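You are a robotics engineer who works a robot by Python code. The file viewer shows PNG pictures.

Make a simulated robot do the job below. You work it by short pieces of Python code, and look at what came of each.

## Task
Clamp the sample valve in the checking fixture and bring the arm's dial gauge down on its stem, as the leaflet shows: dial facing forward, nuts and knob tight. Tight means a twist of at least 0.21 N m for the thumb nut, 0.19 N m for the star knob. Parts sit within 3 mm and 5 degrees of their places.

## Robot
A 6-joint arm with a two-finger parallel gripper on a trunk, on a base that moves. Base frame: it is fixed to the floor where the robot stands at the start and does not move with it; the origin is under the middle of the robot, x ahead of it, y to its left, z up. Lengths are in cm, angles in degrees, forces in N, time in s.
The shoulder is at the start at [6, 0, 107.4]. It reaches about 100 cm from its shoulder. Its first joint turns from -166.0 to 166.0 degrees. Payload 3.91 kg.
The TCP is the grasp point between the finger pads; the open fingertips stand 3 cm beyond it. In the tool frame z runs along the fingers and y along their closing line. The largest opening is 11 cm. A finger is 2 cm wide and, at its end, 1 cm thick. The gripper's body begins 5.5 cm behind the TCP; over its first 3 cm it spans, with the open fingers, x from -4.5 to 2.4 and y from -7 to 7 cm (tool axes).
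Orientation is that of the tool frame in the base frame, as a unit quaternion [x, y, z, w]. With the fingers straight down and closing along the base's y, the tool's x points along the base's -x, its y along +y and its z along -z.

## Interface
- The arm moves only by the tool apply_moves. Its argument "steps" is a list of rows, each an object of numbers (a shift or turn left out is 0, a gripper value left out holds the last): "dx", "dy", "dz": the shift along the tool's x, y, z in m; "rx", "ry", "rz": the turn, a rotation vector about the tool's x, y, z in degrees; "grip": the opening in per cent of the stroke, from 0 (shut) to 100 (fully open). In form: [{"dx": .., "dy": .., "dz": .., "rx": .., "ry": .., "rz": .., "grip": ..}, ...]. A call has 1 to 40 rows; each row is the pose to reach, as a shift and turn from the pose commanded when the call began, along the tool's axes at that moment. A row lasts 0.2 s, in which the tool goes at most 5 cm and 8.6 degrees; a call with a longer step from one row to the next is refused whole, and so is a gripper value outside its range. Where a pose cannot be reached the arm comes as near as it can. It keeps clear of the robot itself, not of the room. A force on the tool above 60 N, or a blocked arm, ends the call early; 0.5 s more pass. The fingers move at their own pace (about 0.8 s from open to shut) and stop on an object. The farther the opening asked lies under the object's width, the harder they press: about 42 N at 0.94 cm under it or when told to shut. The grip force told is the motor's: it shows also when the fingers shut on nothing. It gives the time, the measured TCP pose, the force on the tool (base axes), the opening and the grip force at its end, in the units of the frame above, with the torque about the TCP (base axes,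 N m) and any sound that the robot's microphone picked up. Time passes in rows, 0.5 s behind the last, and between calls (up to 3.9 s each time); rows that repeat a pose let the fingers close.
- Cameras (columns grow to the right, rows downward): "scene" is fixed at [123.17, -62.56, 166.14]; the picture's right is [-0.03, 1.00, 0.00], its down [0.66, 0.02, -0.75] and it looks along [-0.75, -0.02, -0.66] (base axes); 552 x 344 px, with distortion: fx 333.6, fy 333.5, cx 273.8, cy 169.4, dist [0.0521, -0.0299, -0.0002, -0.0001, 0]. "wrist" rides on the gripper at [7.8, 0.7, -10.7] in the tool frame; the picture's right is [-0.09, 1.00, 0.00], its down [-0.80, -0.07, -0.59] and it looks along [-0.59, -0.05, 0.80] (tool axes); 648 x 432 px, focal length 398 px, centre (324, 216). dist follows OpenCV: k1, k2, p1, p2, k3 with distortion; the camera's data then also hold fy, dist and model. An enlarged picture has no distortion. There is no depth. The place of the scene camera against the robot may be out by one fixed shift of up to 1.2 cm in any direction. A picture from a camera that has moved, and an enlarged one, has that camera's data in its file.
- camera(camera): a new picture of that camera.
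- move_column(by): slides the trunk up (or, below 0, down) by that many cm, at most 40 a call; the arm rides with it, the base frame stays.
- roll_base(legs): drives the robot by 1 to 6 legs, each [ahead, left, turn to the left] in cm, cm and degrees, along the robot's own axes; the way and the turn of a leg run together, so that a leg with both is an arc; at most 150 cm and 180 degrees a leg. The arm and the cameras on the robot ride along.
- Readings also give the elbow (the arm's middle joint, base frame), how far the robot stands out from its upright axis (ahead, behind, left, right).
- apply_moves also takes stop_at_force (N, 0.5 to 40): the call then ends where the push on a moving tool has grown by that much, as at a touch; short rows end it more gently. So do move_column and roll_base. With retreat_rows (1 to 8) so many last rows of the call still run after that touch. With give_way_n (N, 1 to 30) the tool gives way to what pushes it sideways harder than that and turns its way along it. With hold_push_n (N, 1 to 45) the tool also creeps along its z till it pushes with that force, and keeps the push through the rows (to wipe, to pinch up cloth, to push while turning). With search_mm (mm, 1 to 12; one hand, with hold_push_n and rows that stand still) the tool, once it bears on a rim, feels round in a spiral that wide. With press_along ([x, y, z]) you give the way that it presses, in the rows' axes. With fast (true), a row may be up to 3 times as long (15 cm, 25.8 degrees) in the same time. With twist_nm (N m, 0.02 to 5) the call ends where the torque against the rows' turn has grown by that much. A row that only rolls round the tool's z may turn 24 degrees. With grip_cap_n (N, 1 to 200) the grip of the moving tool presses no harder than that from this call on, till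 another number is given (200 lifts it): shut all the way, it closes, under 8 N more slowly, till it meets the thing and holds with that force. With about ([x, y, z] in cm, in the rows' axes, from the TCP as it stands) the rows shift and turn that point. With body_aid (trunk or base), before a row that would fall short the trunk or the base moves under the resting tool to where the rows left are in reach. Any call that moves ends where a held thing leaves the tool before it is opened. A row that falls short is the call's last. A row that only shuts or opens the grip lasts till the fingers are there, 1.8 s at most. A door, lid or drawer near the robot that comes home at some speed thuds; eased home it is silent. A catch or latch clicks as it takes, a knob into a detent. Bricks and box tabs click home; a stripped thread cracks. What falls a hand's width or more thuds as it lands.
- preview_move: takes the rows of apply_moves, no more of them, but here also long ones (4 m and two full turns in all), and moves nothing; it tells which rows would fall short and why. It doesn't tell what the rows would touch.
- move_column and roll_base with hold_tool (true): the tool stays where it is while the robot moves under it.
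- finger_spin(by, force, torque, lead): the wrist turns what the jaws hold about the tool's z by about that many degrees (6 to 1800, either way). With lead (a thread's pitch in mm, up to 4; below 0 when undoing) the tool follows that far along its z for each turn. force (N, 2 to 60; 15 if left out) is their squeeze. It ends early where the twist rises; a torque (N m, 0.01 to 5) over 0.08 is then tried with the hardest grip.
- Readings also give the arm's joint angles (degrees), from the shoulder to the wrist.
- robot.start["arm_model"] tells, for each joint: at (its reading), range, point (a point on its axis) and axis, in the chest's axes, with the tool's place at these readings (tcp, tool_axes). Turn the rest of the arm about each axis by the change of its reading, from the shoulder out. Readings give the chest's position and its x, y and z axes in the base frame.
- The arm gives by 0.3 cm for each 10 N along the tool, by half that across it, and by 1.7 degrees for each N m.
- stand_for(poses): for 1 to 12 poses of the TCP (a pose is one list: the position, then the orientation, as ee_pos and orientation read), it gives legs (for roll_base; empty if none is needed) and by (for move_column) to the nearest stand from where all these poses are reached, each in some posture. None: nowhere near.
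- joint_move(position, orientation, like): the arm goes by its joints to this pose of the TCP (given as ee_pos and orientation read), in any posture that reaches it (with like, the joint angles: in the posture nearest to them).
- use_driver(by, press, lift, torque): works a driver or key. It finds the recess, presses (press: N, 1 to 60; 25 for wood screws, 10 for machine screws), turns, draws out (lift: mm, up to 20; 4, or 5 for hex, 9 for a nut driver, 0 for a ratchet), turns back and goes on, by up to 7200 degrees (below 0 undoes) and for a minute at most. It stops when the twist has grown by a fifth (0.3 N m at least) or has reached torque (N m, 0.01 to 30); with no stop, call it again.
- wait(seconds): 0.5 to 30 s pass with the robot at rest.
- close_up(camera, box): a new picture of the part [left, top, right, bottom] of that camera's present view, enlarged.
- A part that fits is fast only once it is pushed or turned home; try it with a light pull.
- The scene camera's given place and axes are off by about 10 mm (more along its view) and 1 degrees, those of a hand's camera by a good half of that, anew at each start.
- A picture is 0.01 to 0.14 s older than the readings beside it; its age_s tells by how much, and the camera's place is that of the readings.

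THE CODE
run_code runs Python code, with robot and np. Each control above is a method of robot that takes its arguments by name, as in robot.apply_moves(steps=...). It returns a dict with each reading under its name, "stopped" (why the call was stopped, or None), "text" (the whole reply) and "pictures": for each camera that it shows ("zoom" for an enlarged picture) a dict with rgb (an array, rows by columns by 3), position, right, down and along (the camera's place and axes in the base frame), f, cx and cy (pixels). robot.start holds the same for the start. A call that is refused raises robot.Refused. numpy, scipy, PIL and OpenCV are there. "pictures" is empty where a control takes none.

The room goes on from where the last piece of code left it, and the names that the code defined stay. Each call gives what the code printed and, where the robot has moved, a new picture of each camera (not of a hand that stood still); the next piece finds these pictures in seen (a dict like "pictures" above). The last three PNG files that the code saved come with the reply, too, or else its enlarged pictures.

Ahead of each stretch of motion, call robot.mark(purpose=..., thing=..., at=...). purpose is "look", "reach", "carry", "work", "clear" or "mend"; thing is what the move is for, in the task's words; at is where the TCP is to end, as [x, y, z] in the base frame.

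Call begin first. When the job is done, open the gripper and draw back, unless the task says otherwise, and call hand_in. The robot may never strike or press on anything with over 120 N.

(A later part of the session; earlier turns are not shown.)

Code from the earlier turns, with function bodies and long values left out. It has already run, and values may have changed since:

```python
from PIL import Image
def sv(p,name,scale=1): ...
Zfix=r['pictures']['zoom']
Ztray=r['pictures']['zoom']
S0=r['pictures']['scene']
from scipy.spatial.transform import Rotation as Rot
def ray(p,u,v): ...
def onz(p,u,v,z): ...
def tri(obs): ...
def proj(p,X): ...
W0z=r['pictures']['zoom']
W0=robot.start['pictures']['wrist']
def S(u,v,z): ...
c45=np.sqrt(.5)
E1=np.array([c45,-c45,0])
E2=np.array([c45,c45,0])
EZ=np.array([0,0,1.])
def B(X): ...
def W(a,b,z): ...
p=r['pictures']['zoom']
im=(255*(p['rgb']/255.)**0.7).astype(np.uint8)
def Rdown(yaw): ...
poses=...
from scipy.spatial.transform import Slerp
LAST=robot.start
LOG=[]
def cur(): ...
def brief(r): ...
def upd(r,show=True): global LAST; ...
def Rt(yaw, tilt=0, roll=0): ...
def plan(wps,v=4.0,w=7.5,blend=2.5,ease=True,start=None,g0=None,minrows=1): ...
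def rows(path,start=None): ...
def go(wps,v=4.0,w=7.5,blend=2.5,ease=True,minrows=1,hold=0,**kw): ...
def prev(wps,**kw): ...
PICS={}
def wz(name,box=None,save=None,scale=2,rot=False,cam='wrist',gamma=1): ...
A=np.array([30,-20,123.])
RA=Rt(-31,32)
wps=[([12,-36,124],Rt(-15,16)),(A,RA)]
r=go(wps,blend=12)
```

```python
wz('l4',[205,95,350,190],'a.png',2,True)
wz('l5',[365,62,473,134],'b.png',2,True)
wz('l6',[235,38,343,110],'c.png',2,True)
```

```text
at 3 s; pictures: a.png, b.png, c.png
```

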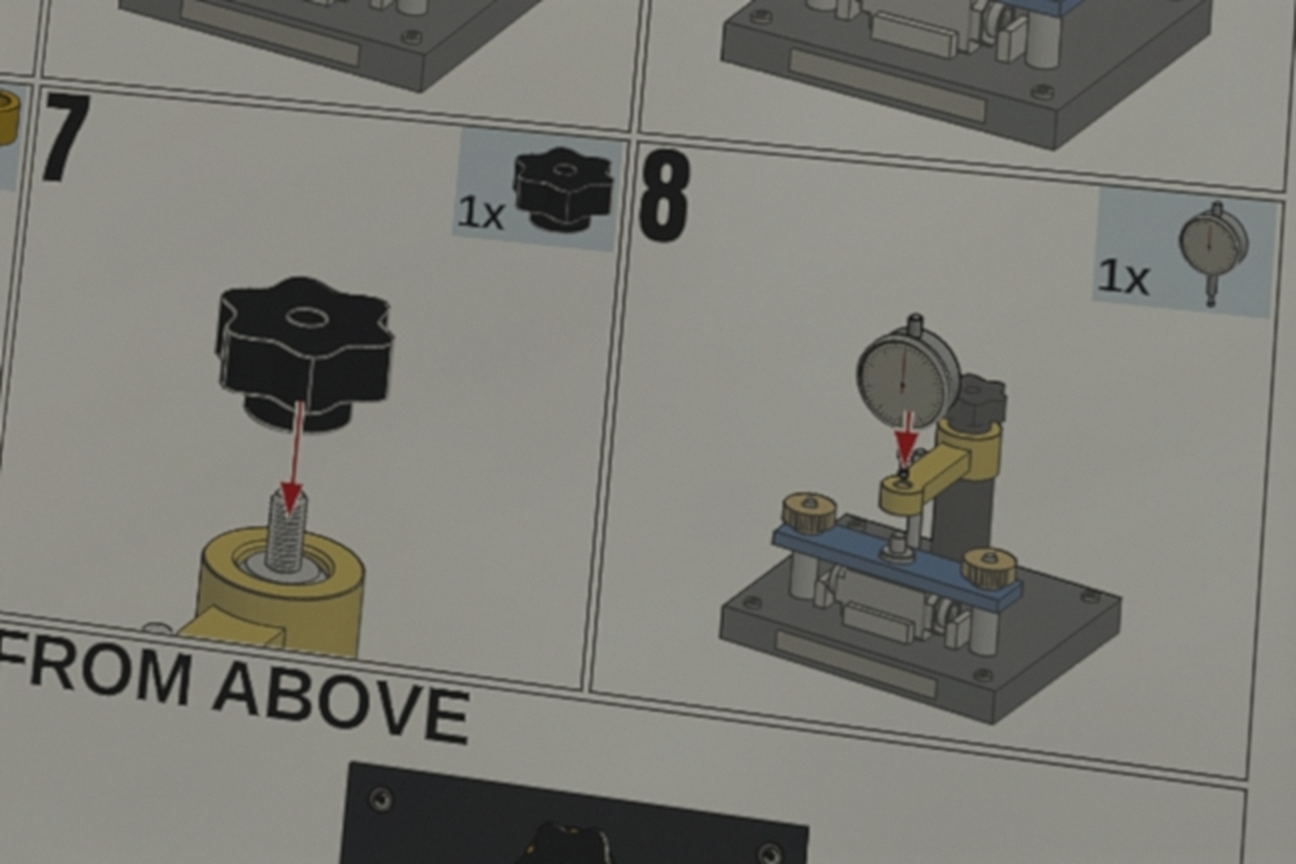

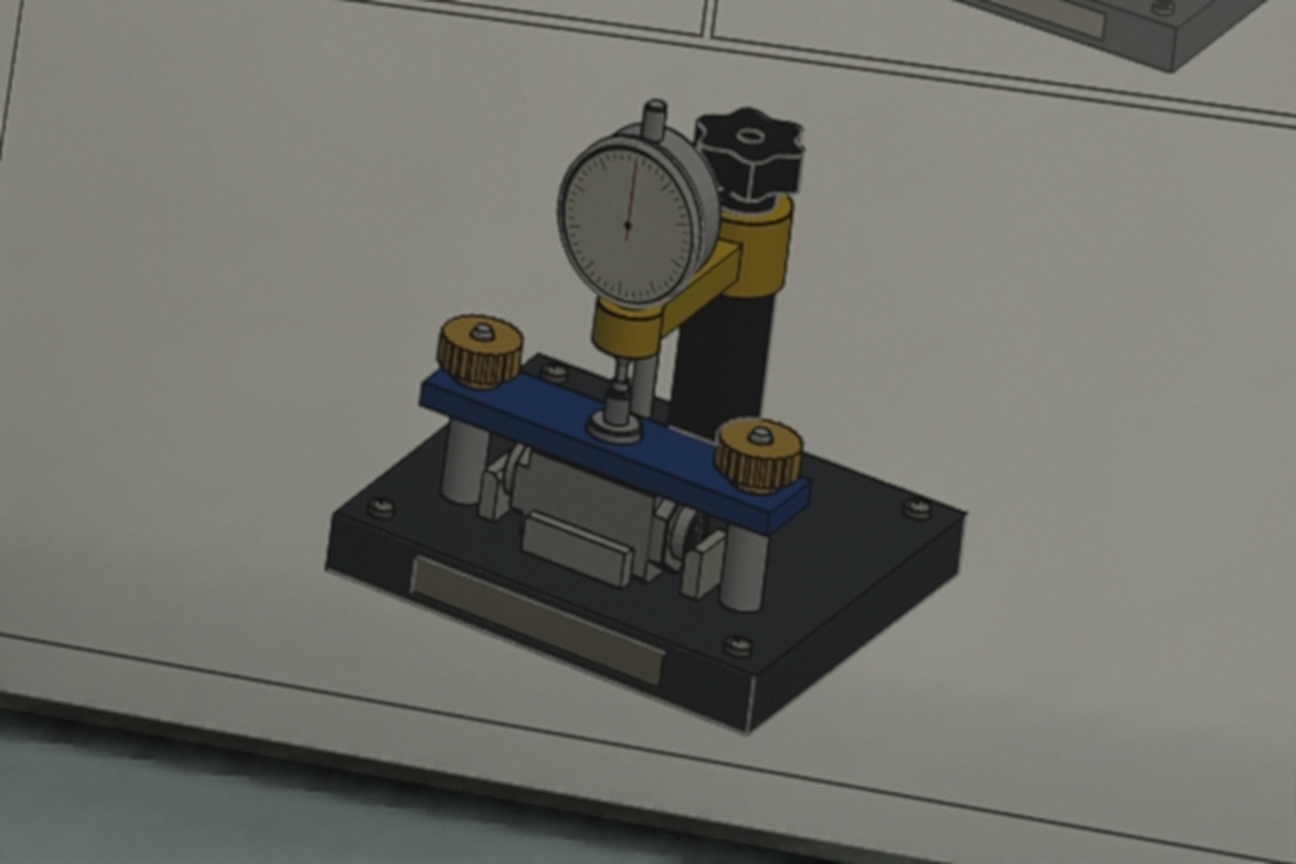

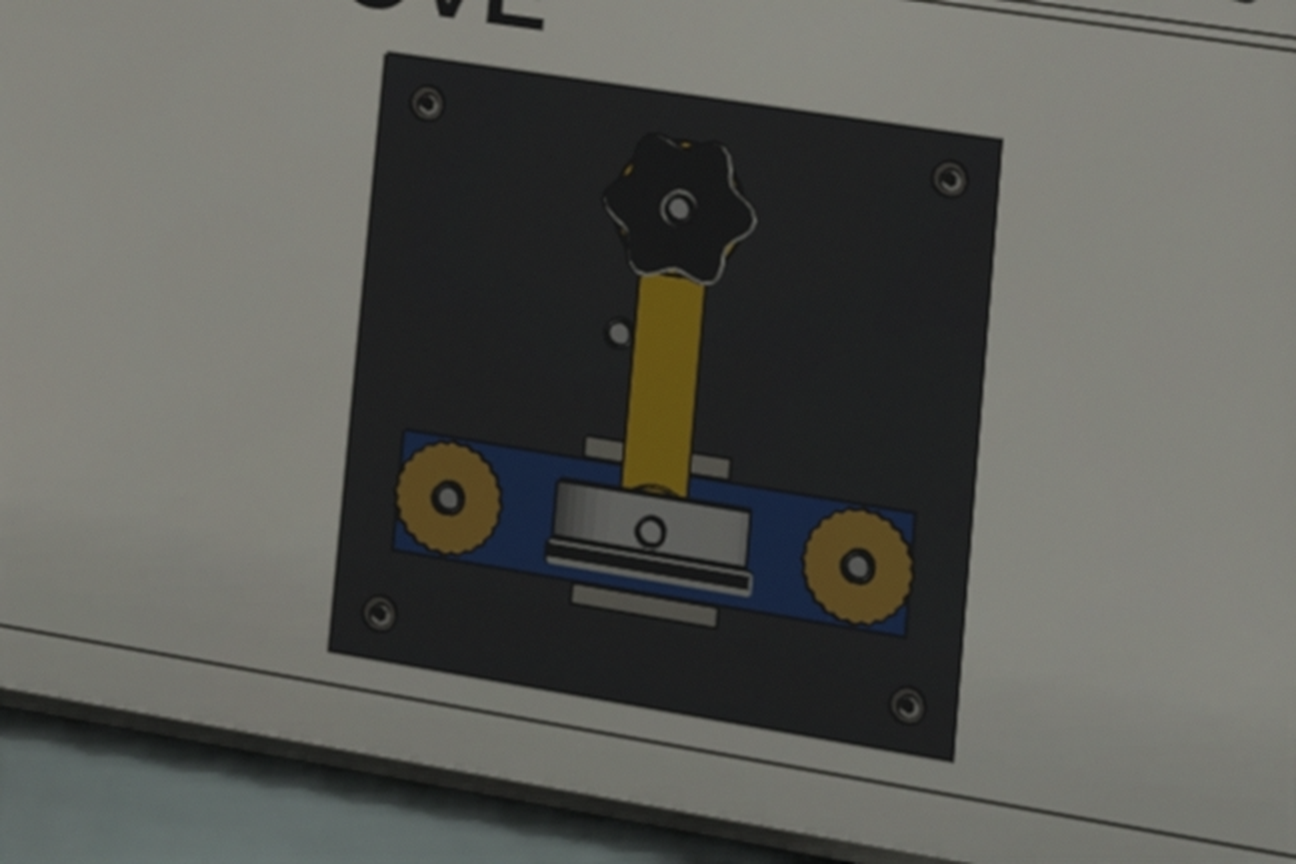

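```python
wz('tA1',[0,30,200,190],'a.png',2,True)
wz('tA2',[80,120,188,192],'b.png',2,True)
wz('tA3',[70,52,178,124],'c.png',2,True)
```

```text
at 3 s; pictures: a.png, b.png, c.png
```

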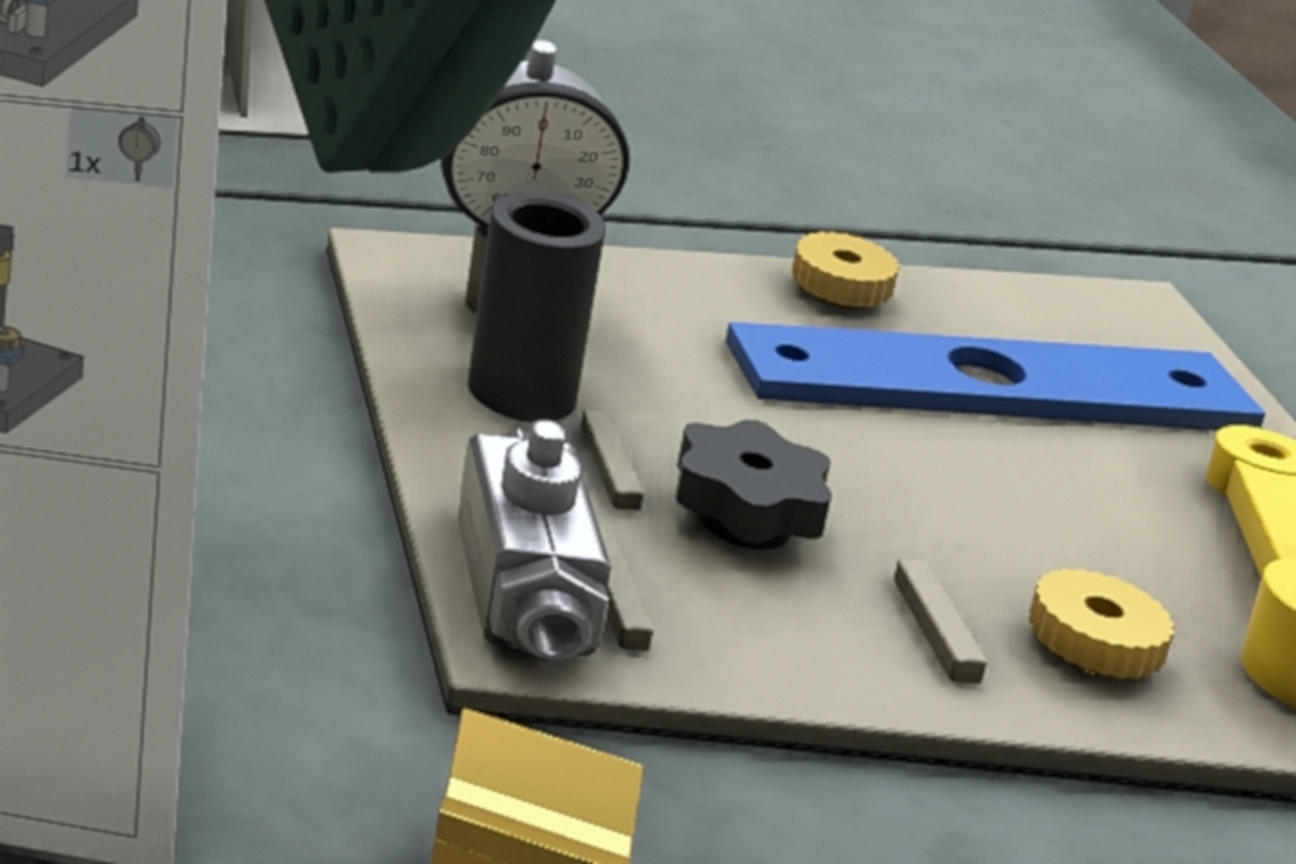

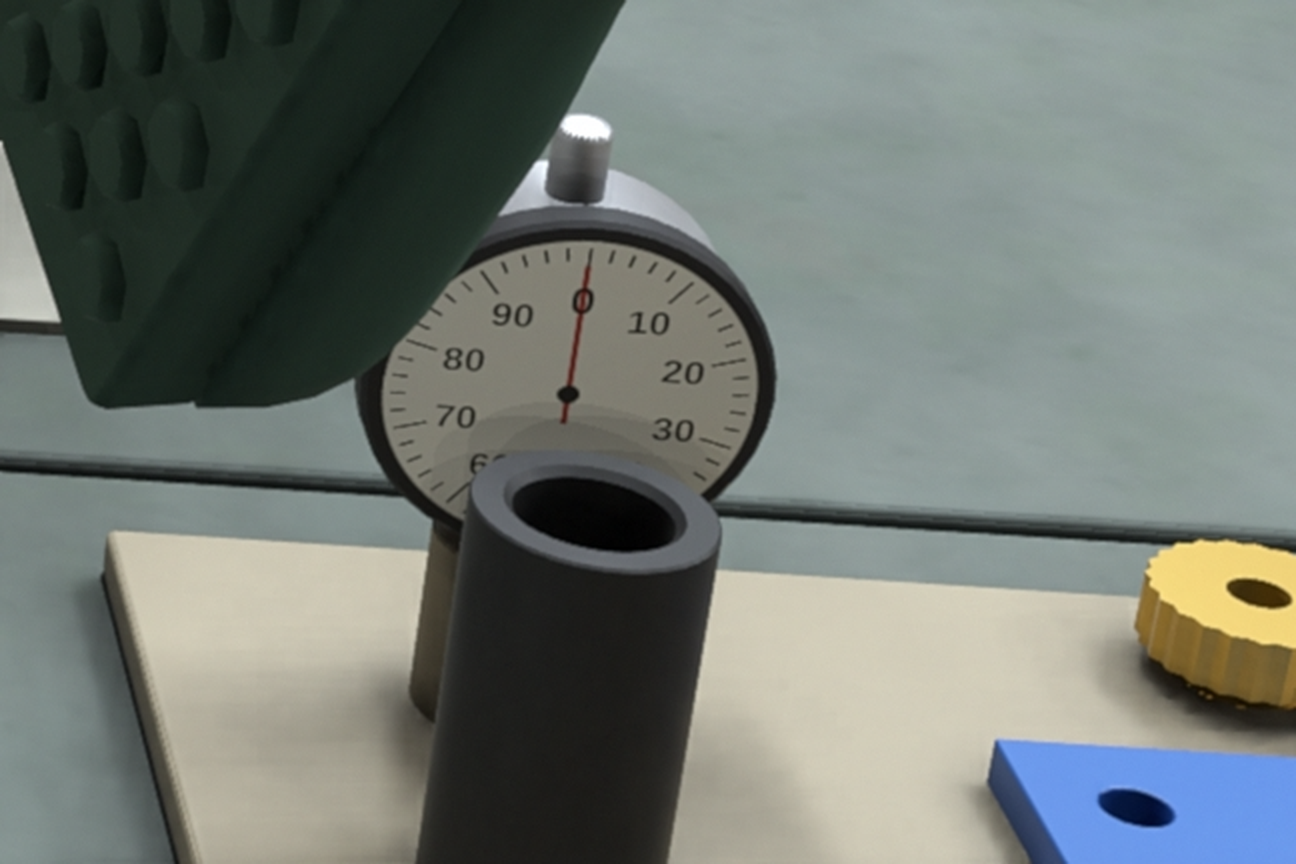

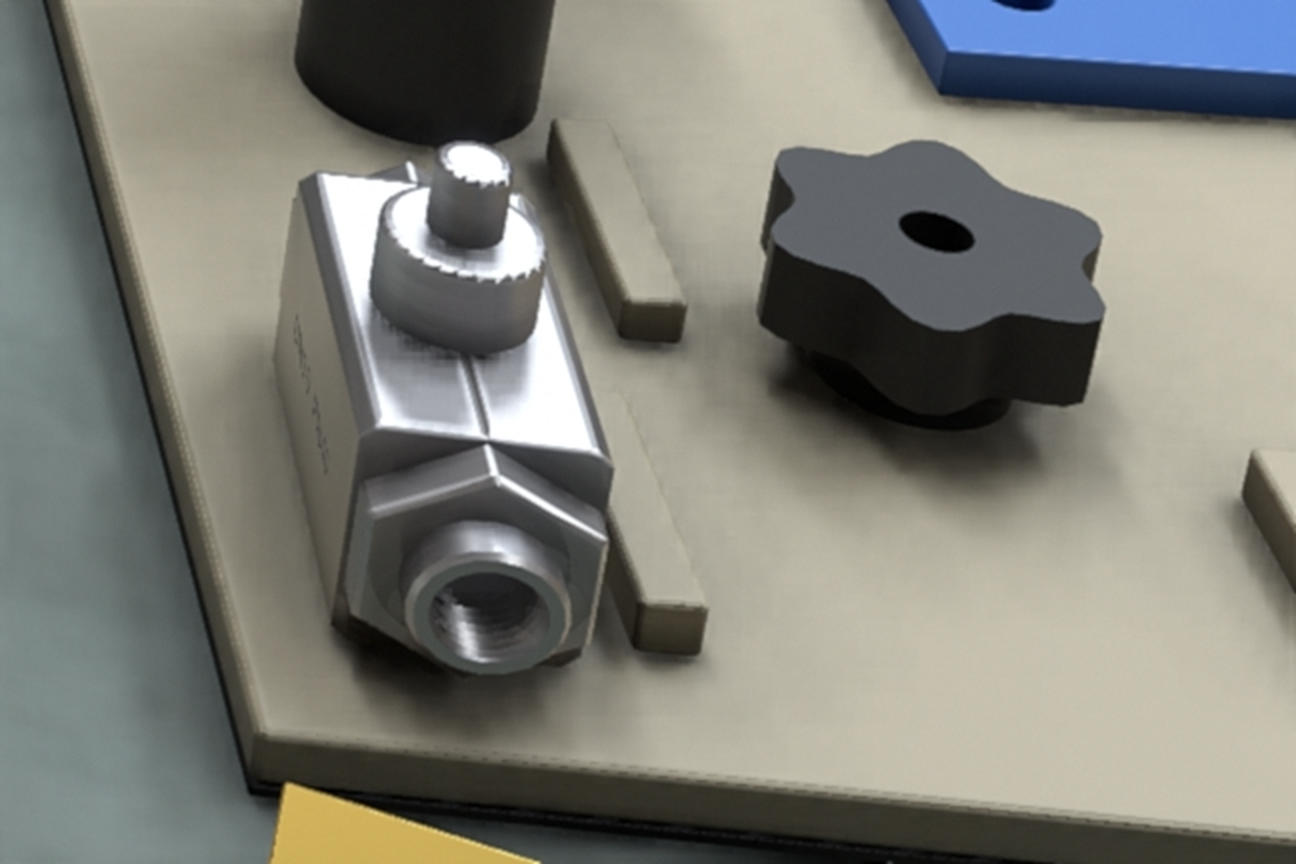

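```python
def U(name,u,v,rot=True,scale=2):
    p=PICS[name]; h,w=p['rgb'].shape[:2]
    if rot: u=w*scale-1-u; v=h*scale-1-v
    return (p,(u+.5)/scale-.5,(v+.5)/scale-.5)
PICS['Ztray']=Ztray;PICS['Zfix']=Zfix;PICS['S0']=S0
for n,(su,sv_,wu,wv) in dict(stem=(814,343,547,428),knob=(607,360,756,461),nut1=(563,226,1104,606),nut2=(215,450,847,257),sleeve=(577,420,549,219),strapc=(283,365,987,366),strapL=(377,442,792,353),strapR=(191,290,1187,378),armsmall=(283,225,1268,451),gtop=(453,410,544,46),tray=(941,436,449,688)).items():
    X,e=tri([U('Ztray',su,sv_,False),U('tA1',wu,wv)]); print(n,B(X),np.round(e,2))
print('leaflet top right',B(tri([U('S0',765,378,False,2.5),U('leaf',908,357)])[0]))
print('leaflet top left',B(tri([U('S0',1147,651,False,2.5),U('leaf',382,338)])[0]))
print('leaflet bottom right',B(onz(*U('leaf',880,803),86)))
```

```text
stem [ 73.32 -10.91  92.13] [0.13 0.13]
knob [ 76.96 -17.62  88.93] [0.02 0.02]
nut1 [ 72.76 -24.61  88.32] [0.09 0.09]
nut2 [ 89.6  -24.49  87.94] [0.01 0.01]
sleeve [ 82.51 -13.07  92.98] [0.1 0.1]
strapc [ 84.75 -26.83  87.3 ] [0.04 0.04]
strapL [ 84.78 -21.35  87.34] [0. 0.]
strapR [ 84.79 -32.35  87.3 ] [0.14 0.14]
armsmall [ 80.38 -32.21  87.99] [0.18 0.18]
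gtop [ 87.31 -13.67  96.28] [0.12 0.12]
tray [69.34 -8.17 86.86] [0.19 0.19]
leaflet top right [ 77.12  -2.61 111.7 ]
leaflet top left [ 82.07  39.09 112.12]
leaflet bottom right [63.74 -1.16 86.  ]
at 3 s; pictures: none, as the robot has not moved
```

```python
wz('hand',[390,0,520,110],'a.png',2,False,cam='scene',gamma=0.7)
p=PICS['hand']
pos,R=cur()
im=Image.open('a.png'); from PIL import ImageDraw
d=ImageDraw.Draw(im)
for X in ([0,0,0],[0,7,-5.5],[0,-7,-5.5],[0,0,-5.5],[0,0,-10],[0,0,-15],[0,0,-20.5],[7.8,.7,-10.7],[0,5.5,3],[0,-5.5,3]):
    u=proj(p,pos+R.apply(X))*2; d.ellipse([u[0]-3,u[1]-3,u[0]+3,u[1]+3],fill=(255,0,0)); d.text((u[0]+4,u[1]),str(X),fill=(255,255,0))
im.save('a.png')
```

```text
at 3 s; pictures: a.png
```

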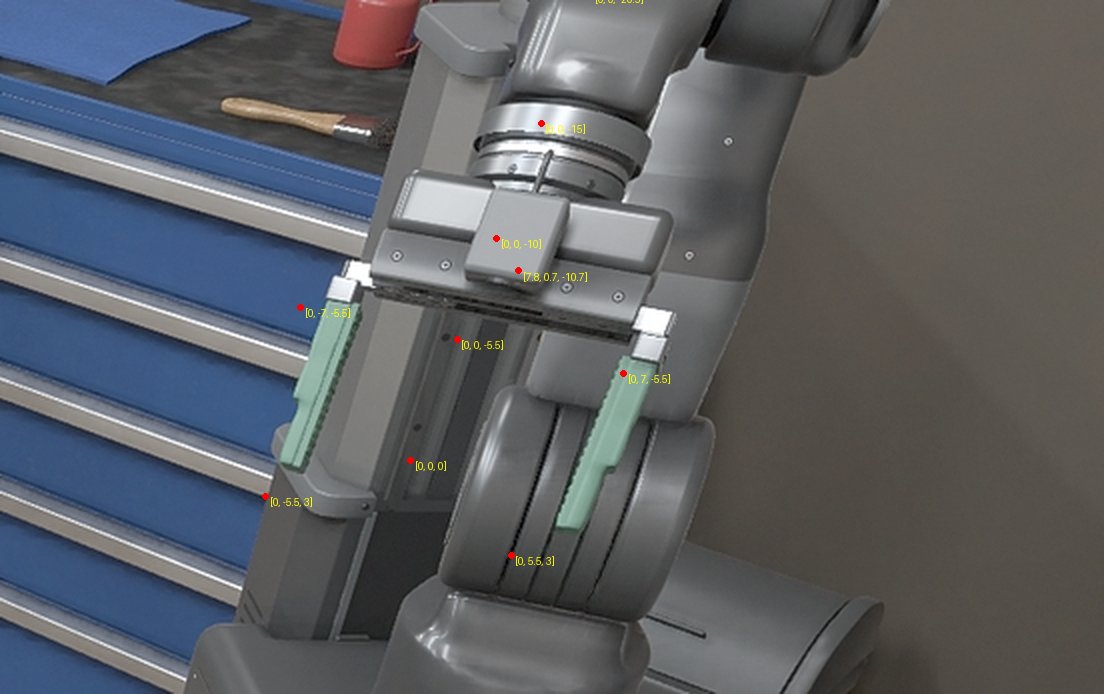

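```python
robot.mark(purpose='reach',thing='sample valve',at=list(W(40,-38,123)))
r=upd(robot.roll_base(legs=[[2.6,-20.5,-45]]))
print(r['robot x, y, heading'],B(r['robot x, y, heading'][:2]+[0]),r['chest position'],r['chest axes'])
wz('v1',None,'a.png',2,True)
```

```text
time_s=5.7; ee_pos=[1.65, -54.84, 123.0]; orientation=[0.593, 0.756, -0.169, 0.218]; contact_force=[-1.2, -0.9, 0.4]; wrist_torque=[0.03, -0.01, -0.01]; grip_width=11.01; finger_force=0.1; joint angles=[25.5, -15.2, 0.0, 109.4, -3.2, 54.0, 6.4]; stopped=None
   bench [ 39.94 -37.61 123.  ]
[-5.48, -19.83, -45.3] [ 10.15 -17.9    0.  ] [-5.38, -19.56, 107.32] [[0.7017, -0.7125, 0.0006], [0.7125, 0.7017, -0.0001], [-0.0003, 0.0005, 1.0]]
at 6 s; pictures: scene, wrist, a.png
```

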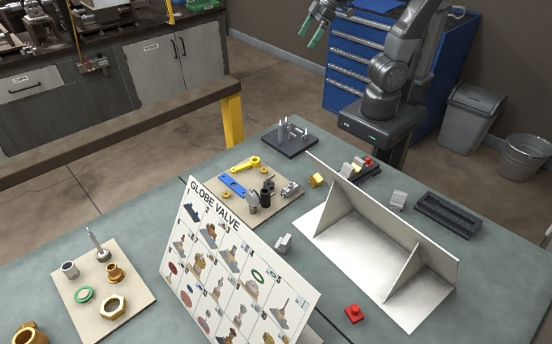

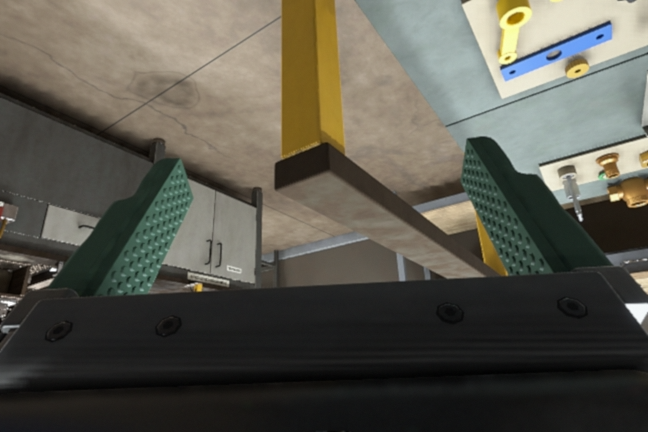

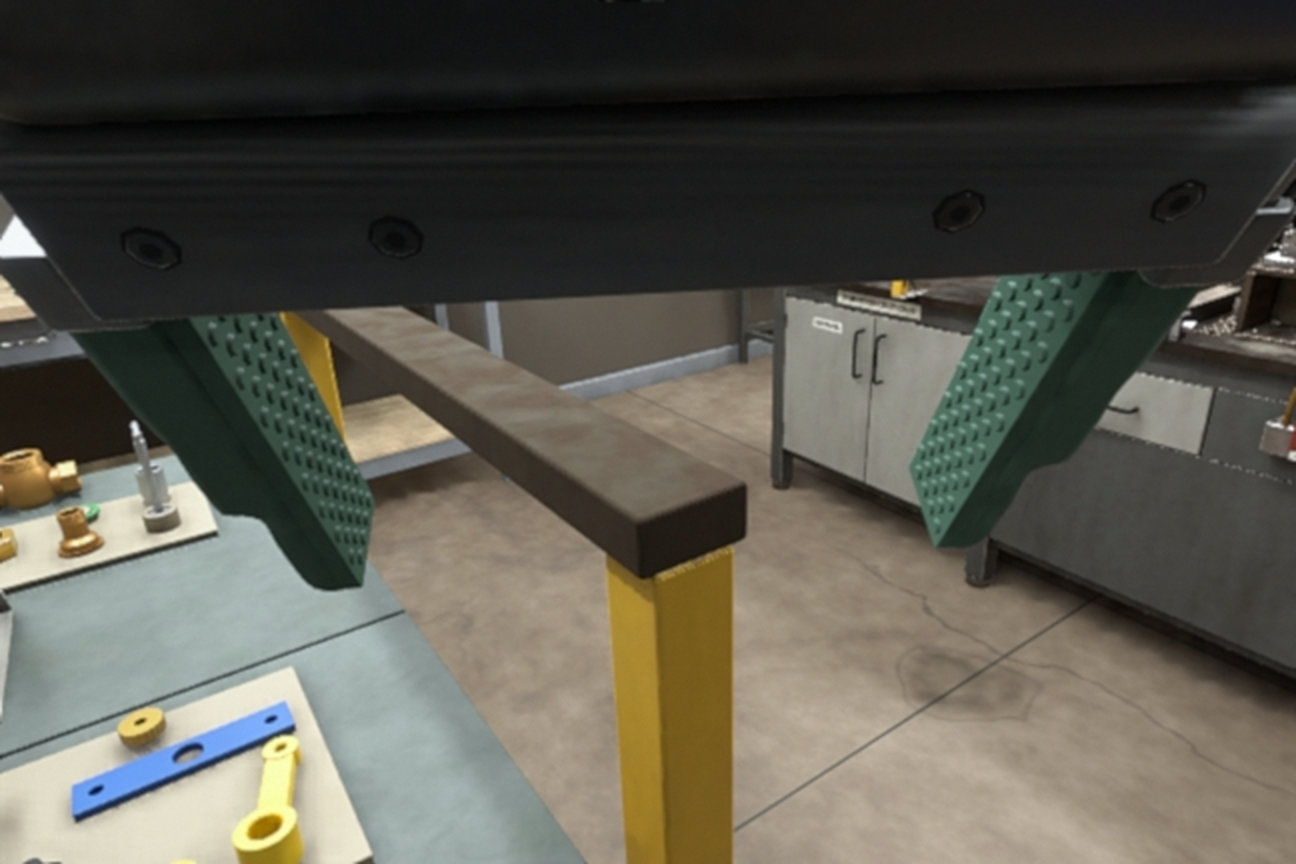

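```python
wz('v1z',[480,0,642,108],'c.png',2,True)
robot.mark(purpose='reach',thing='sample valve',at=list(W(48,-32,105)))
r=go([(W(48,-32,105),Rt(-45,0))])
wz('v2',None,'a.png',2,True)
def boxof(name_pts,p=None,pad=12,cam='wrist'):
    p=p or robot.camera(camera=cam)['pictures'][cam]
    uv=np.array([proj(p,X) for X in name_pts]); lo=uv.min(0)-pad; hi=uv.max(0)+pad
    h,w=p['rgb'].shape[:2]
    return [max(0,lo[0]),max(0,lo[1]),min(w,hi[0]),min(h,hi[1])]
wz('v2z',boxof([W(43,-40,88),W(43,-24,88),W(59,-40,88),W(59,-24,88),W(57,-33,98)]),'b.png',2,True)
```

```text
time_s=6.6; ee_pos=[3.15, -55.08, 119.79]; orientation=[0.564, 0.793, -0.142, 0.18]; contact_force=[-0.7, 0.3, 0.4]; wrist_torque=[0.03, -0.04, -0.01]; grip_width=11.01; finger_force=0.1; joint angles=[23.0, -11.0, 0.0, 110.4, -2.9, 54.3, 3.5]; stopped=None
   bench [ 41.17 -36.72 119.79]
    out of reach, approached as far as the arm can: row 2 (row 2: the arm would meet the robot's body; short by 1.2 cm and 3.0 degrees) | joints allow a turn about the tool's z of: [170.0, 0.0]
at 7 s; pictures: scene, wrist, c.png, a.png, b.png
```

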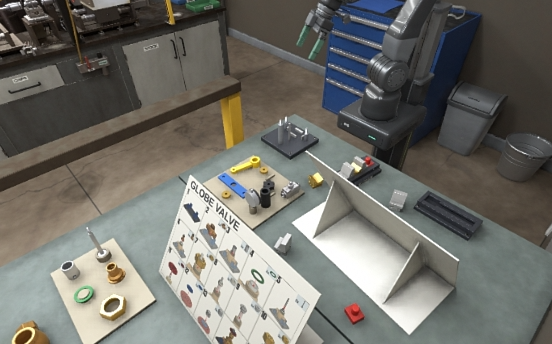

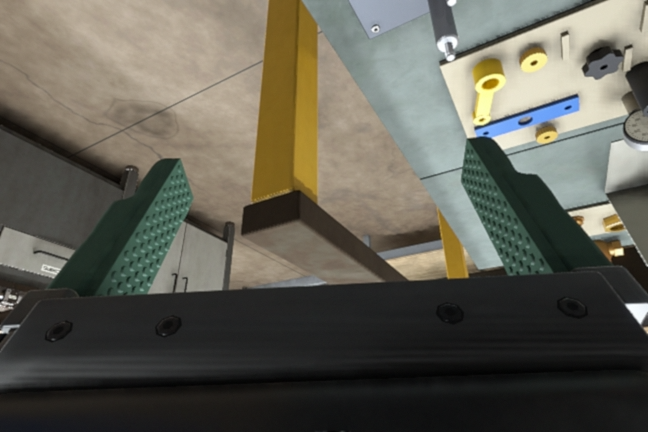

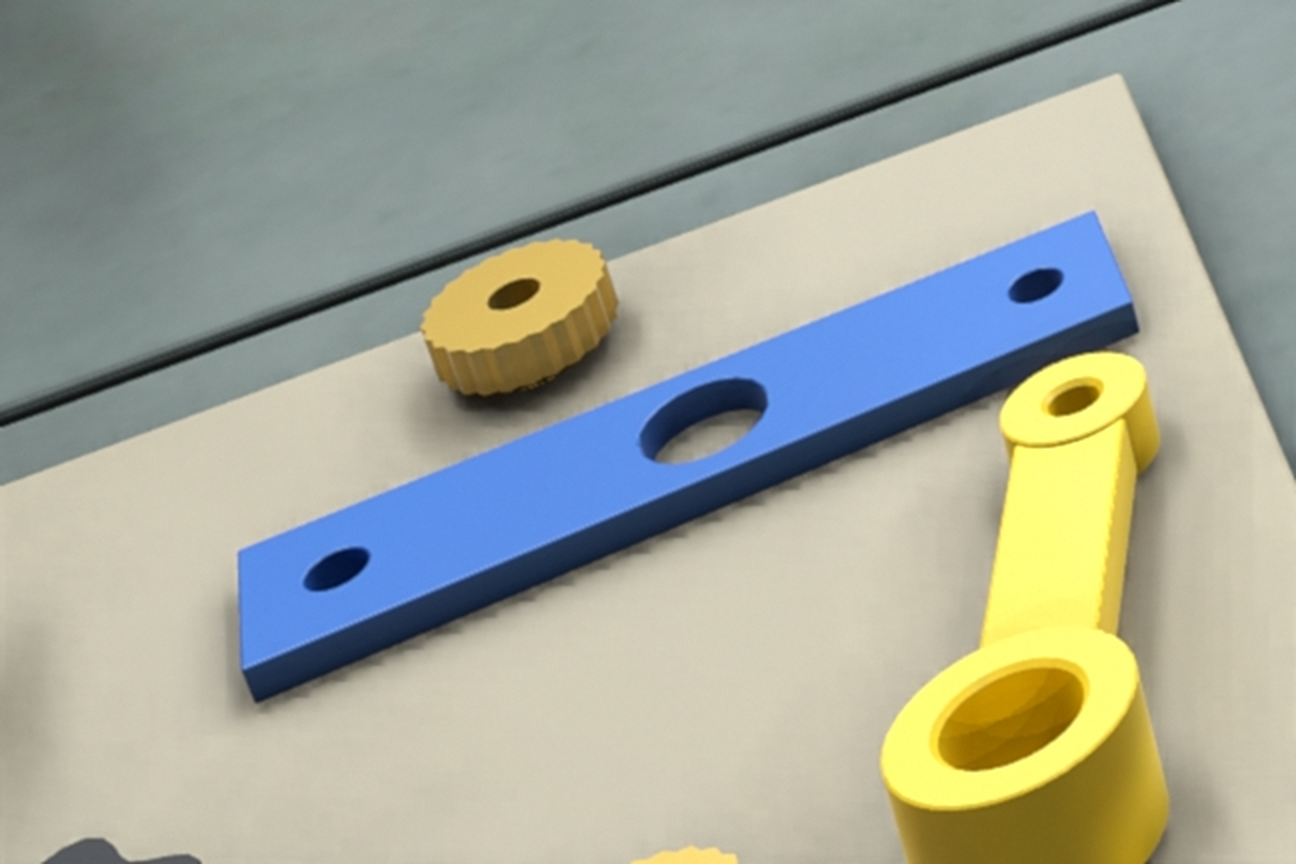

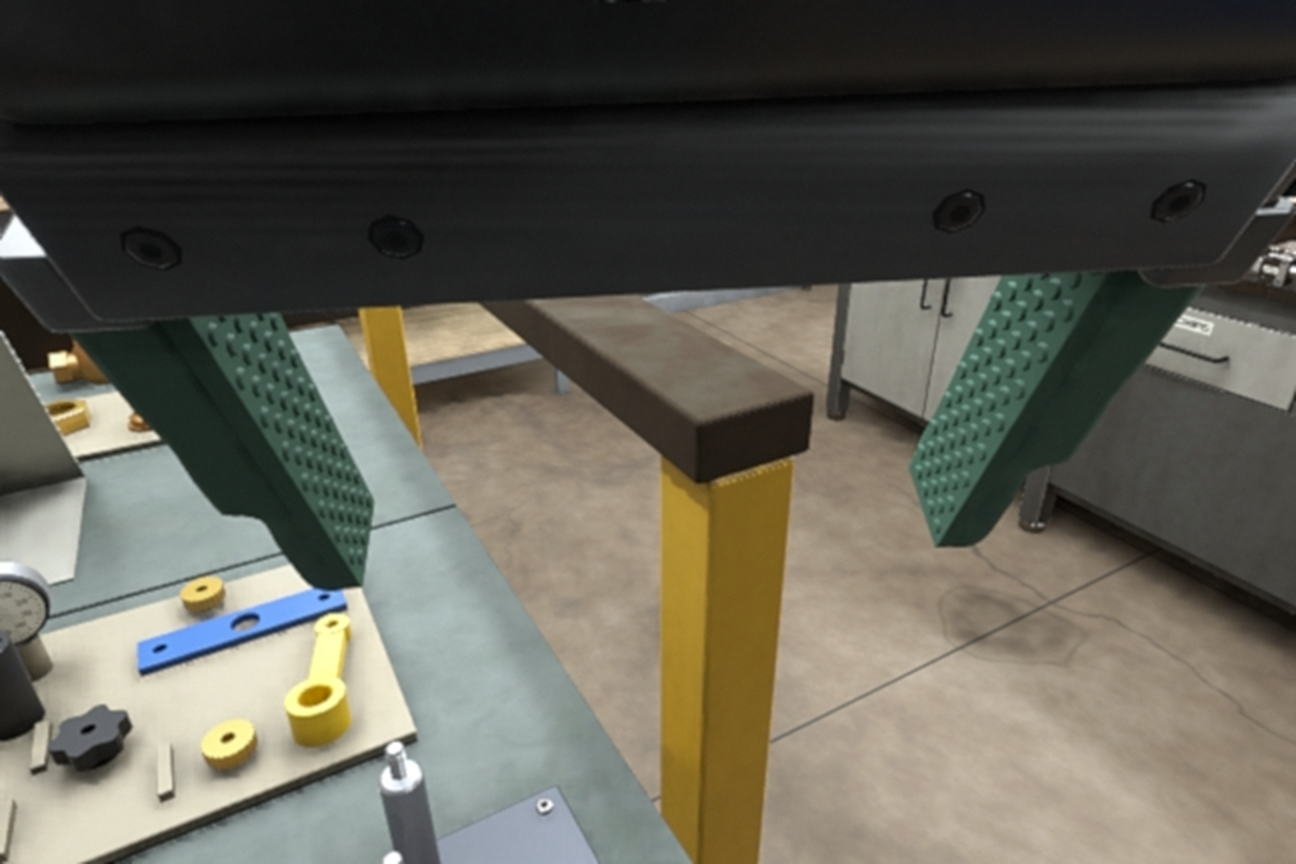

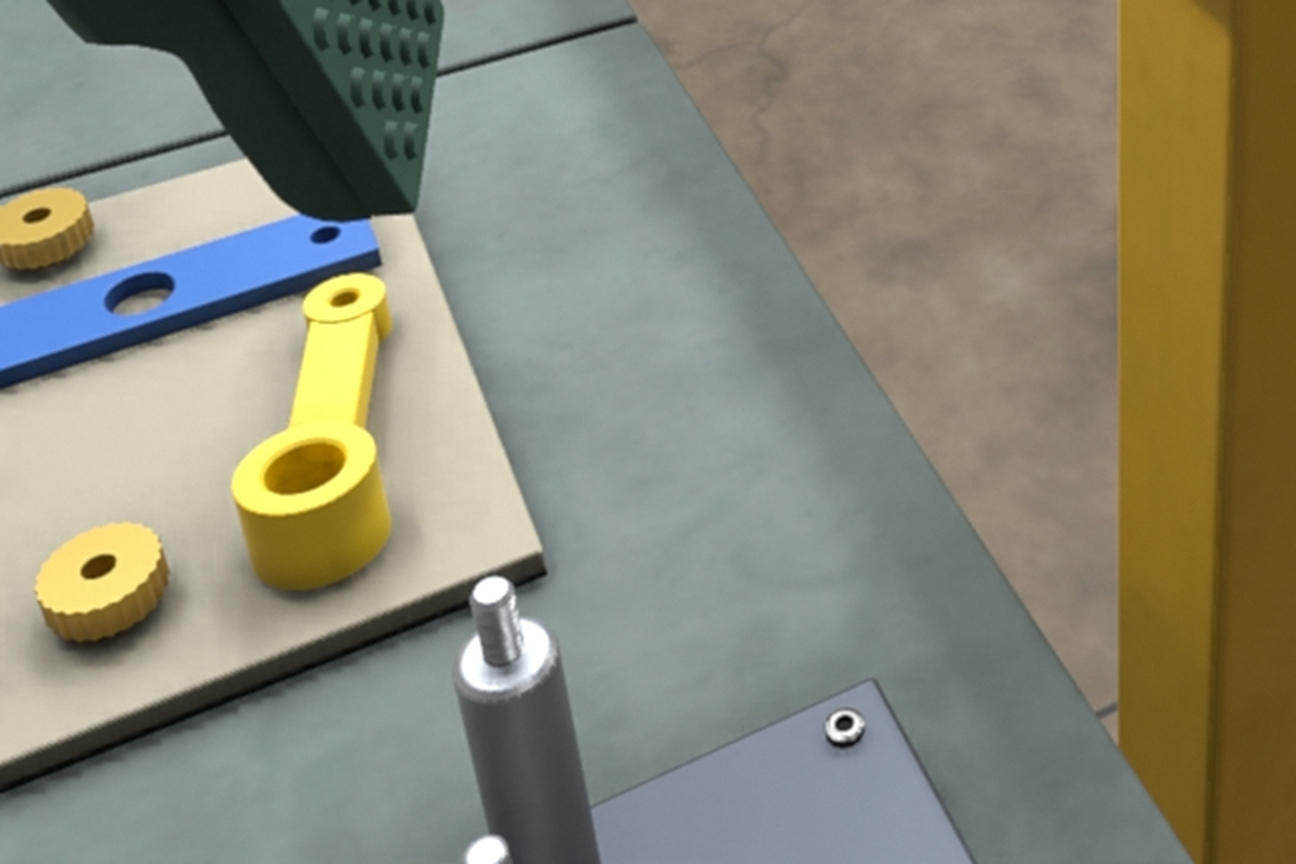

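```python
AM=robot.start['arm_model']
def fk(q,allp=False):
    Rr=np.eye(3);t=np.zeros(3);pts=[]
    for i in range(7):
        pts.append(Rr@np.array(AM['point'][i])+t)
        ax=np.array(AM['axis'][i])
        if not ax.any(): continue
        Ri=Rot.from_rotvec(ax/np.linalg.norm(ax)*np.radians(q[i]-AM['at'][i])).as_matrix(); pt=np.array(AM['point'][i])
        t=t+Rr@(pt-Ri@pt); Rr=Rr@Ri
    C=np.array(LAST['chest axes']).T; c=np.array(LAST['chest position'])
    p=C@(Rr@np.array(AM['tcp'])+t)+c; R=Rot.from_matrix(C@Rr@np.array(AM['tool_axes']).T)
    if allp: return p,R,[C@x+c for x in pts]
    return p,R
from scipy.optimize import least_squares
def ik(p,R,q0=None):
    q0=np.array(q0 if q0 is not None else LAST['joint angles'],float)
    def f(x):
        q=np.insert(x,2,0); a,b=fk(q); return np.r_[a-p,np.degrees((b*R.inv()).as_rotvec())*0.5]
    s=least_squares(f,np.delete(q0,2)); return np.insert(s.x,2,0),s.cost
print(fk(LAST['joint angles'])[0],LAST['ee_pos'],LAST['elbow'],LAST['chest position'],LAST['trunk travel left (down, up)'])
for t,wps in dict(a=[(W(48,-32,105),Rt(-45,0))],b=[(W(48,-34,117),Rt(-60,15)),(W(48,-32,105),Rt(-45,0))],c=[(W(52,-32,108),Rt(-45,-5))],d=[(W(52,-33,112),Rt(-50,5)),(W(49,-32,95),Rt(-45,0))]).items():
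    print(t,ik(*wps[-1])); prev(wps)
```

```text
[  3.46 -55.11 119.76] [3.15, -55.08, 119.79] [-5.73, -11.92, 148.43] [-5.39, -19.6, 107.32] [-48.9, 5.1]
a (array([ 13.23,  16.6 ,   0.  , 107.81,   0.09,  55.59, -13.71]), np.float64(4.814752436941669e-17))
would fall short: row 1, 2, 3, 4, 5, 6, 7 (row 1: the arm would meet the robot's body; short by 1.5 cm and 3.0 degrees; another posture of the arm reaches the last pose; with body_aid the robot looks for a place from which the rows are in reach)
b (array([ 13.23,  16.6 ,   0.  , 107.81,   0.09,  55.59, -13.71]), np.float64(4.814752436941669e-17))
would fall short: row 1, 2, 3, 4, 5, 6, 7 (row 1: the arm would meet the robot's body; short by 1.7 cm and 4.0 degrees; another posture of the arm reaches the last pose; with body_aid the robot looks for a place from which the rows are in reach)
c (array([ 11.28,  20.18,   0.  ,  97.4 ,  -1.02,  67.31, -11.27]), np.float64(3.7332704883280004e-28))
would fall short: row 1, 2, 3, 4, 5, 6, 7 (row 1: the arm would meet the robot's body; short by 1.5 cm and 4.0 degrees; another posture of the arm reaches the last pose; with body_aid the robot looks for a place from which the rows are in reach)
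d (array([ 12.83,  30.1 ,   0.  , 112.19,   0.12,  37.71, -13.35]), np.float64(2.663112665393589e-23))
would fall short: row 1, 2, 3, 4, 5, 6, 7, 8, 9, 10 (row 1: the arm would meet the robot's body; short by 1.7 cm and 4.0 degrees; another posture of the arm reaches the last pose; with body_aid the robot looks for a place from which the rows are in reach)
at 7 s; pictures: scene, wrist
```

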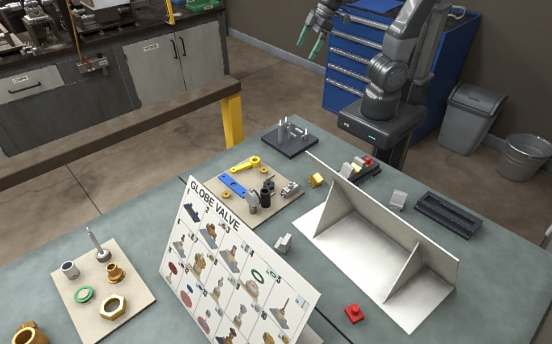

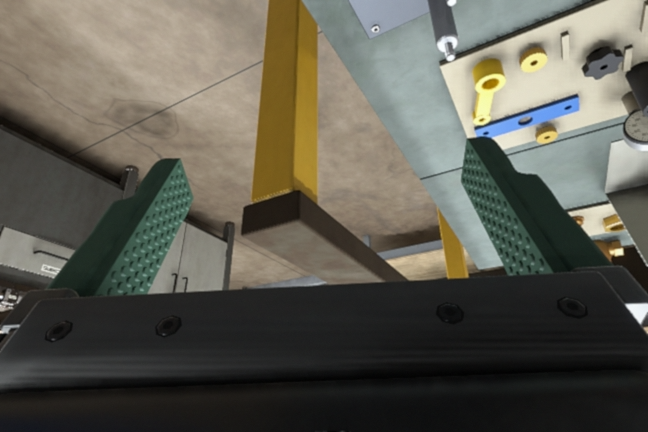

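```python
p0,R0=cur()
def pv(path): return robot.preview_move(steps=rows(path))['text'][:170]
for n,d in dict(fwd=W(2,0,0),back=W(-2,0,0),left=W(0,2,0),right=W(0,-2,0),up=W(0,0,2),down=W(0,0,-2),zero=W(0,0,0)).items():
    print(n,ik(p0+d,R0)[0],pv([(p0+d,R0,None)]))
for ax in range(3):
    for s in (5,-5):
        v=np.zeros(3);v[ax]=s; R=R0*Rot.from_rotvec(v,degrees=True)
        print(v,ik(p0,R)[0],pv([(p0,R,None)]))
```

```text
fwd [ 21.8   -8.66   0.   108.97  -3.52  53.38   5.08] would fall short: row 1 (row 1: the arm would meet the robot's body; short by 2.0 cm and 0.0 degrees; the last pose is in reach with the trunk moved by 5.0 cm; with body_
back [ 26.15 -13.56   0.   111.57  -1.07  55.51  -0.32] every row is in reach
left [ 18.76 -13.11   0.   112.04  -5.09  54.98   8.63] would fall short: row 1 (row 1: the arm would meet the robot's body; short by 2.0 cm and 0.0 degrees; another posture of the arm reaches the last pose; with body_aid the 
right [ 28.39  -9.04   0.   108.56   0.14  53.98  -3.01] every row is in reach
up [ 23.8  -11.95   0.   107.58  -2.28  57.96   2.38] every row is in reach
down [ 23.79 -10.09   0.   113.06  -2.5   50.62   2.77] would fall short: row 1 (row 1: the arm would meet the robot's body; short by 2.0 cm and 0.0 degrees; another posture of the arm reaches the last pose; with body_aid the 
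zero [ 23.8  -11.13   0.   110.36  -2.38  54.36   2.57] every row is in reach
[5. 0. 0.] [ 19.35 -11.42   0.   112.3  -11.03  53.85  11.78] would fall short: row 1 (row 1: the arm would meet the robot's body; short by 0.0 cm and 5.0 degrees; the last pose is in reach with the trunk moved by -5.0 cm; with body
[-5.  0.  0.] [ 28.57 -10.44   0.   108.38   6.26  55.98  -6.61] every row is in reach
[0. 5. 0.] [ 23.89  -8.97   0.   107.72  -2.07  59.83   2.3 ] would fall short: row 1 (row 1: the arm would meet the robot's body; short by 0.0 cm and 5.0 degrees; no clear posture reaches the last pose from here; it does with the b
[ 0. -5.  0.] [ 23.7  -13.17   0.   113.08  -2.76  48.69   2.91] every row is in reach
[0. 0. 5.] [ 23.8  -11.13   0.   110.36  -2.38  54.36   7.57] would fall short: row 1 (row 1: the arm would meet the robot's body; short by 0.0 cm and 4.0 degrees; another posture of the arm reaches the last pose; with body_aid the 
[ 0.  0. -5.] [ 23.8  -11.13   0.   110.36  -2.38  54.36  -2.43] would fall short: row 1 (row 1: the arm would meet the robot's body; short by 0.0 cm and 4.0 degrees; another posture of the arm reaches the last pose; with body_aid the
at 7 s; pictures: scene, wrist
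```

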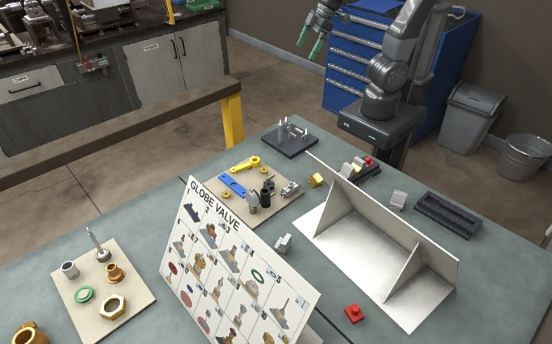

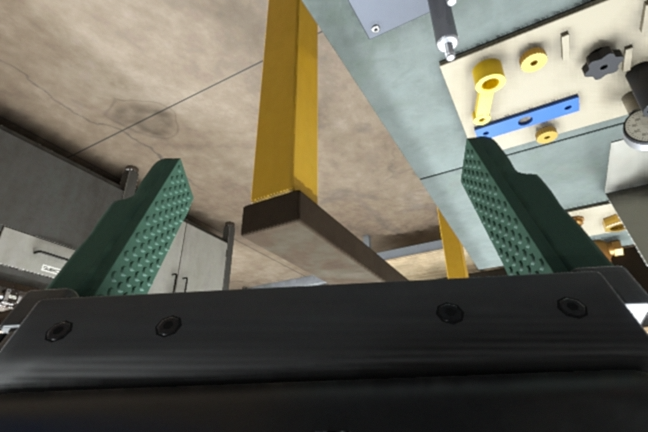

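```python
for t,wps in dict(a=[(p0+W(1,-2,0),R0),(W(48,-32,105),Rt(-45,0))],b=[(p0+W(2,-4,0),R0),(W(48,-32,105),Rt(-45,0))],c=[(p0+W(4,-6,-2),Rt(-70,20)),(W(48,-32,105),Rt(-45,0))],d=[(p0+W(0,0,2),R0),(W(48,-32,105),Rt(-45,0))],e=[(p0+W(1,-2,0),R0),(p0+W(8,-4,-4),Rt(-65,15)),(W(48,-32,105),Rt(-45,0))]).items():
    print(t,[list(np.round(ik(a,b)[0][:2],1)) for a,b,c in plan(wps)]); prev(wps)
```

```text
a [[np.float64(26.4), np.float64(-8.4)], [np.float64(24.3), np.float64(-4.2)], [np.float64(21.4), np.float64(0.2)], [np.float64(18.6), np.float64(5.3)], [np.float64(15.8), np.float64(10.7)], [np.float64(14.0), np.float64(14.8)], [np.float64(13.2), np.float64(16.6)]]
would fall short: row 2, 3, 4, 5, 6, 7 (row 2: the arm would meet the robot's body; short by 1.7 cm and 4.0 degrees; another posture of the arm reaches the last pose; with body_aid the robot looks for a place from which the rows are in reach)
b [[np.float64(26.7), np.float64(-8.4)], [np.float64(28.8), np.float64(-4.1)], [np.float64(25.8), np.float64(-0.8)], [np.float64(22.5), np.float64(2.8)], [np.float64(19.3), np.float64(6.9)], [np.float64(16.2), np.float64(11.6)], [np.float64(14.1), np.float64(15.1)], [np.float64(13.2), np.float64(16.6)]]
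every row is in reach
c [[np.float64(26.5), np.float64(-7.4)], [np.float64(30.5), np.float64(-0.4)], [np.float64(30.0), np.float64(3.9)], [np.float64(25.9), np.float64(6.2)], [np.float64(21.7), np.float64(9.1)], [np.float64(17.4), np.float64(12.5)], [np.float64(14.5), np.float64(15.3)], [np.float64(13.2), np.float64(16.6)]]
every row is in reach
d [[np.float64(23.6), np.float64(-11.7)], [np.float64(21.5), np.float64(-7.4)], [np.float64(19.4), np.float64(-2.2)], [np.float64(17.3), np.float64(3.7)], [np.float64(15.2), np.float64(10.0)], [np.float64(13.8), np.float64(14.6)], [np.float64(13.2), np.float64(16.6)]]
would fall short: row 2, 3, 4, 5, 6, 7 (row 2: the arm would meet the robot's body; short by 3.0 cm and 7.0 degrees; another posture of the arm reaches the last pose; with body_aid the robot looks for a place from which the rows are in reach)
e [[np.float64(26.5), np.float64(-8.4)], [np.float64(26.8), np.float64(-1.0)], [np.float64(26.3), np.float64(6.1)], [np.float64(24.0), np.float64(9.6)], [np.float64(20.6), np.float64(11.3)], [np.float64(17.0), np.float64(13.7)], [np.float64(14.4), np.float64(15.7)], [np.float64(13.2), np.float64(16.6)]]
every row is in reach
at 7 s; pictures: scene, wrist
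```

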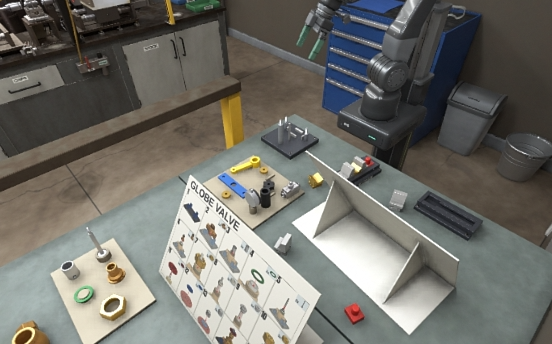

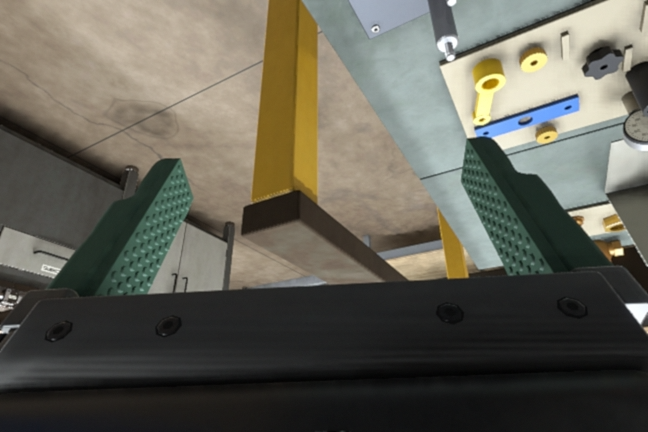

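```python
def go(wps,v=4.0,w=7.5,blend=2.5,ease=True,minrows=1,hold=0,check=True,start=None,**kw):
    path=plan(wps,v,w,blend,ease,minrows=minrows,start=start); path+= [path[-1]]*hold
    st=rows(path,start)
    if check:
        t=robot.preview_move(steps=st)['text']
        if not t.startswith('every row'): raise RuntimeError(t)
    return upd(robot.apply_moves(steps=st,**kw))
robot.mark(purpose='reach',thing='sample valve',at=list(W(48,-32,105)))
r=go([(p0+W(1,-2,0),R0),(p0+W(8,-4,-4),Rt(-65,15)),(W(48,-32,105),Rt(-45,0))])
PICS['v2old']=PICS['v2z']
wz('v3',None,'a.png',2,True)
wz('v3z',boxof([W(43,-40,88),W(43,-24,88),W(59,-40,88),W(59,-24,88),W(57,-33,98)]),'b.png',2,True)
wz('hand',[230,0,400,110],'c.png',2,False,cam='scene',gamma=0.7)
```

```text
time_s=8.7; ee_pos=[11.42, -56.63, 104.93]; orientation=[0.379, 0.925, 0.0, 0.002]; contact_force=[-0.3, 0.0, -1.2]; wrist_torque=[0.03, 0.01, -0.04]; grip_width=11.01; finger_force=0.1; joint angles=[12.8, 16.7, 0.0, 107.9, 0.1, 55.2, -13.7]; stopped=None
   bench [ 48.12 -31.97 104.93]
    joints allow a turn about the tool's z of: [180.0, -150.0]
at 9 s; pictures: scene, wrist, a.png, b.png, c.png
```

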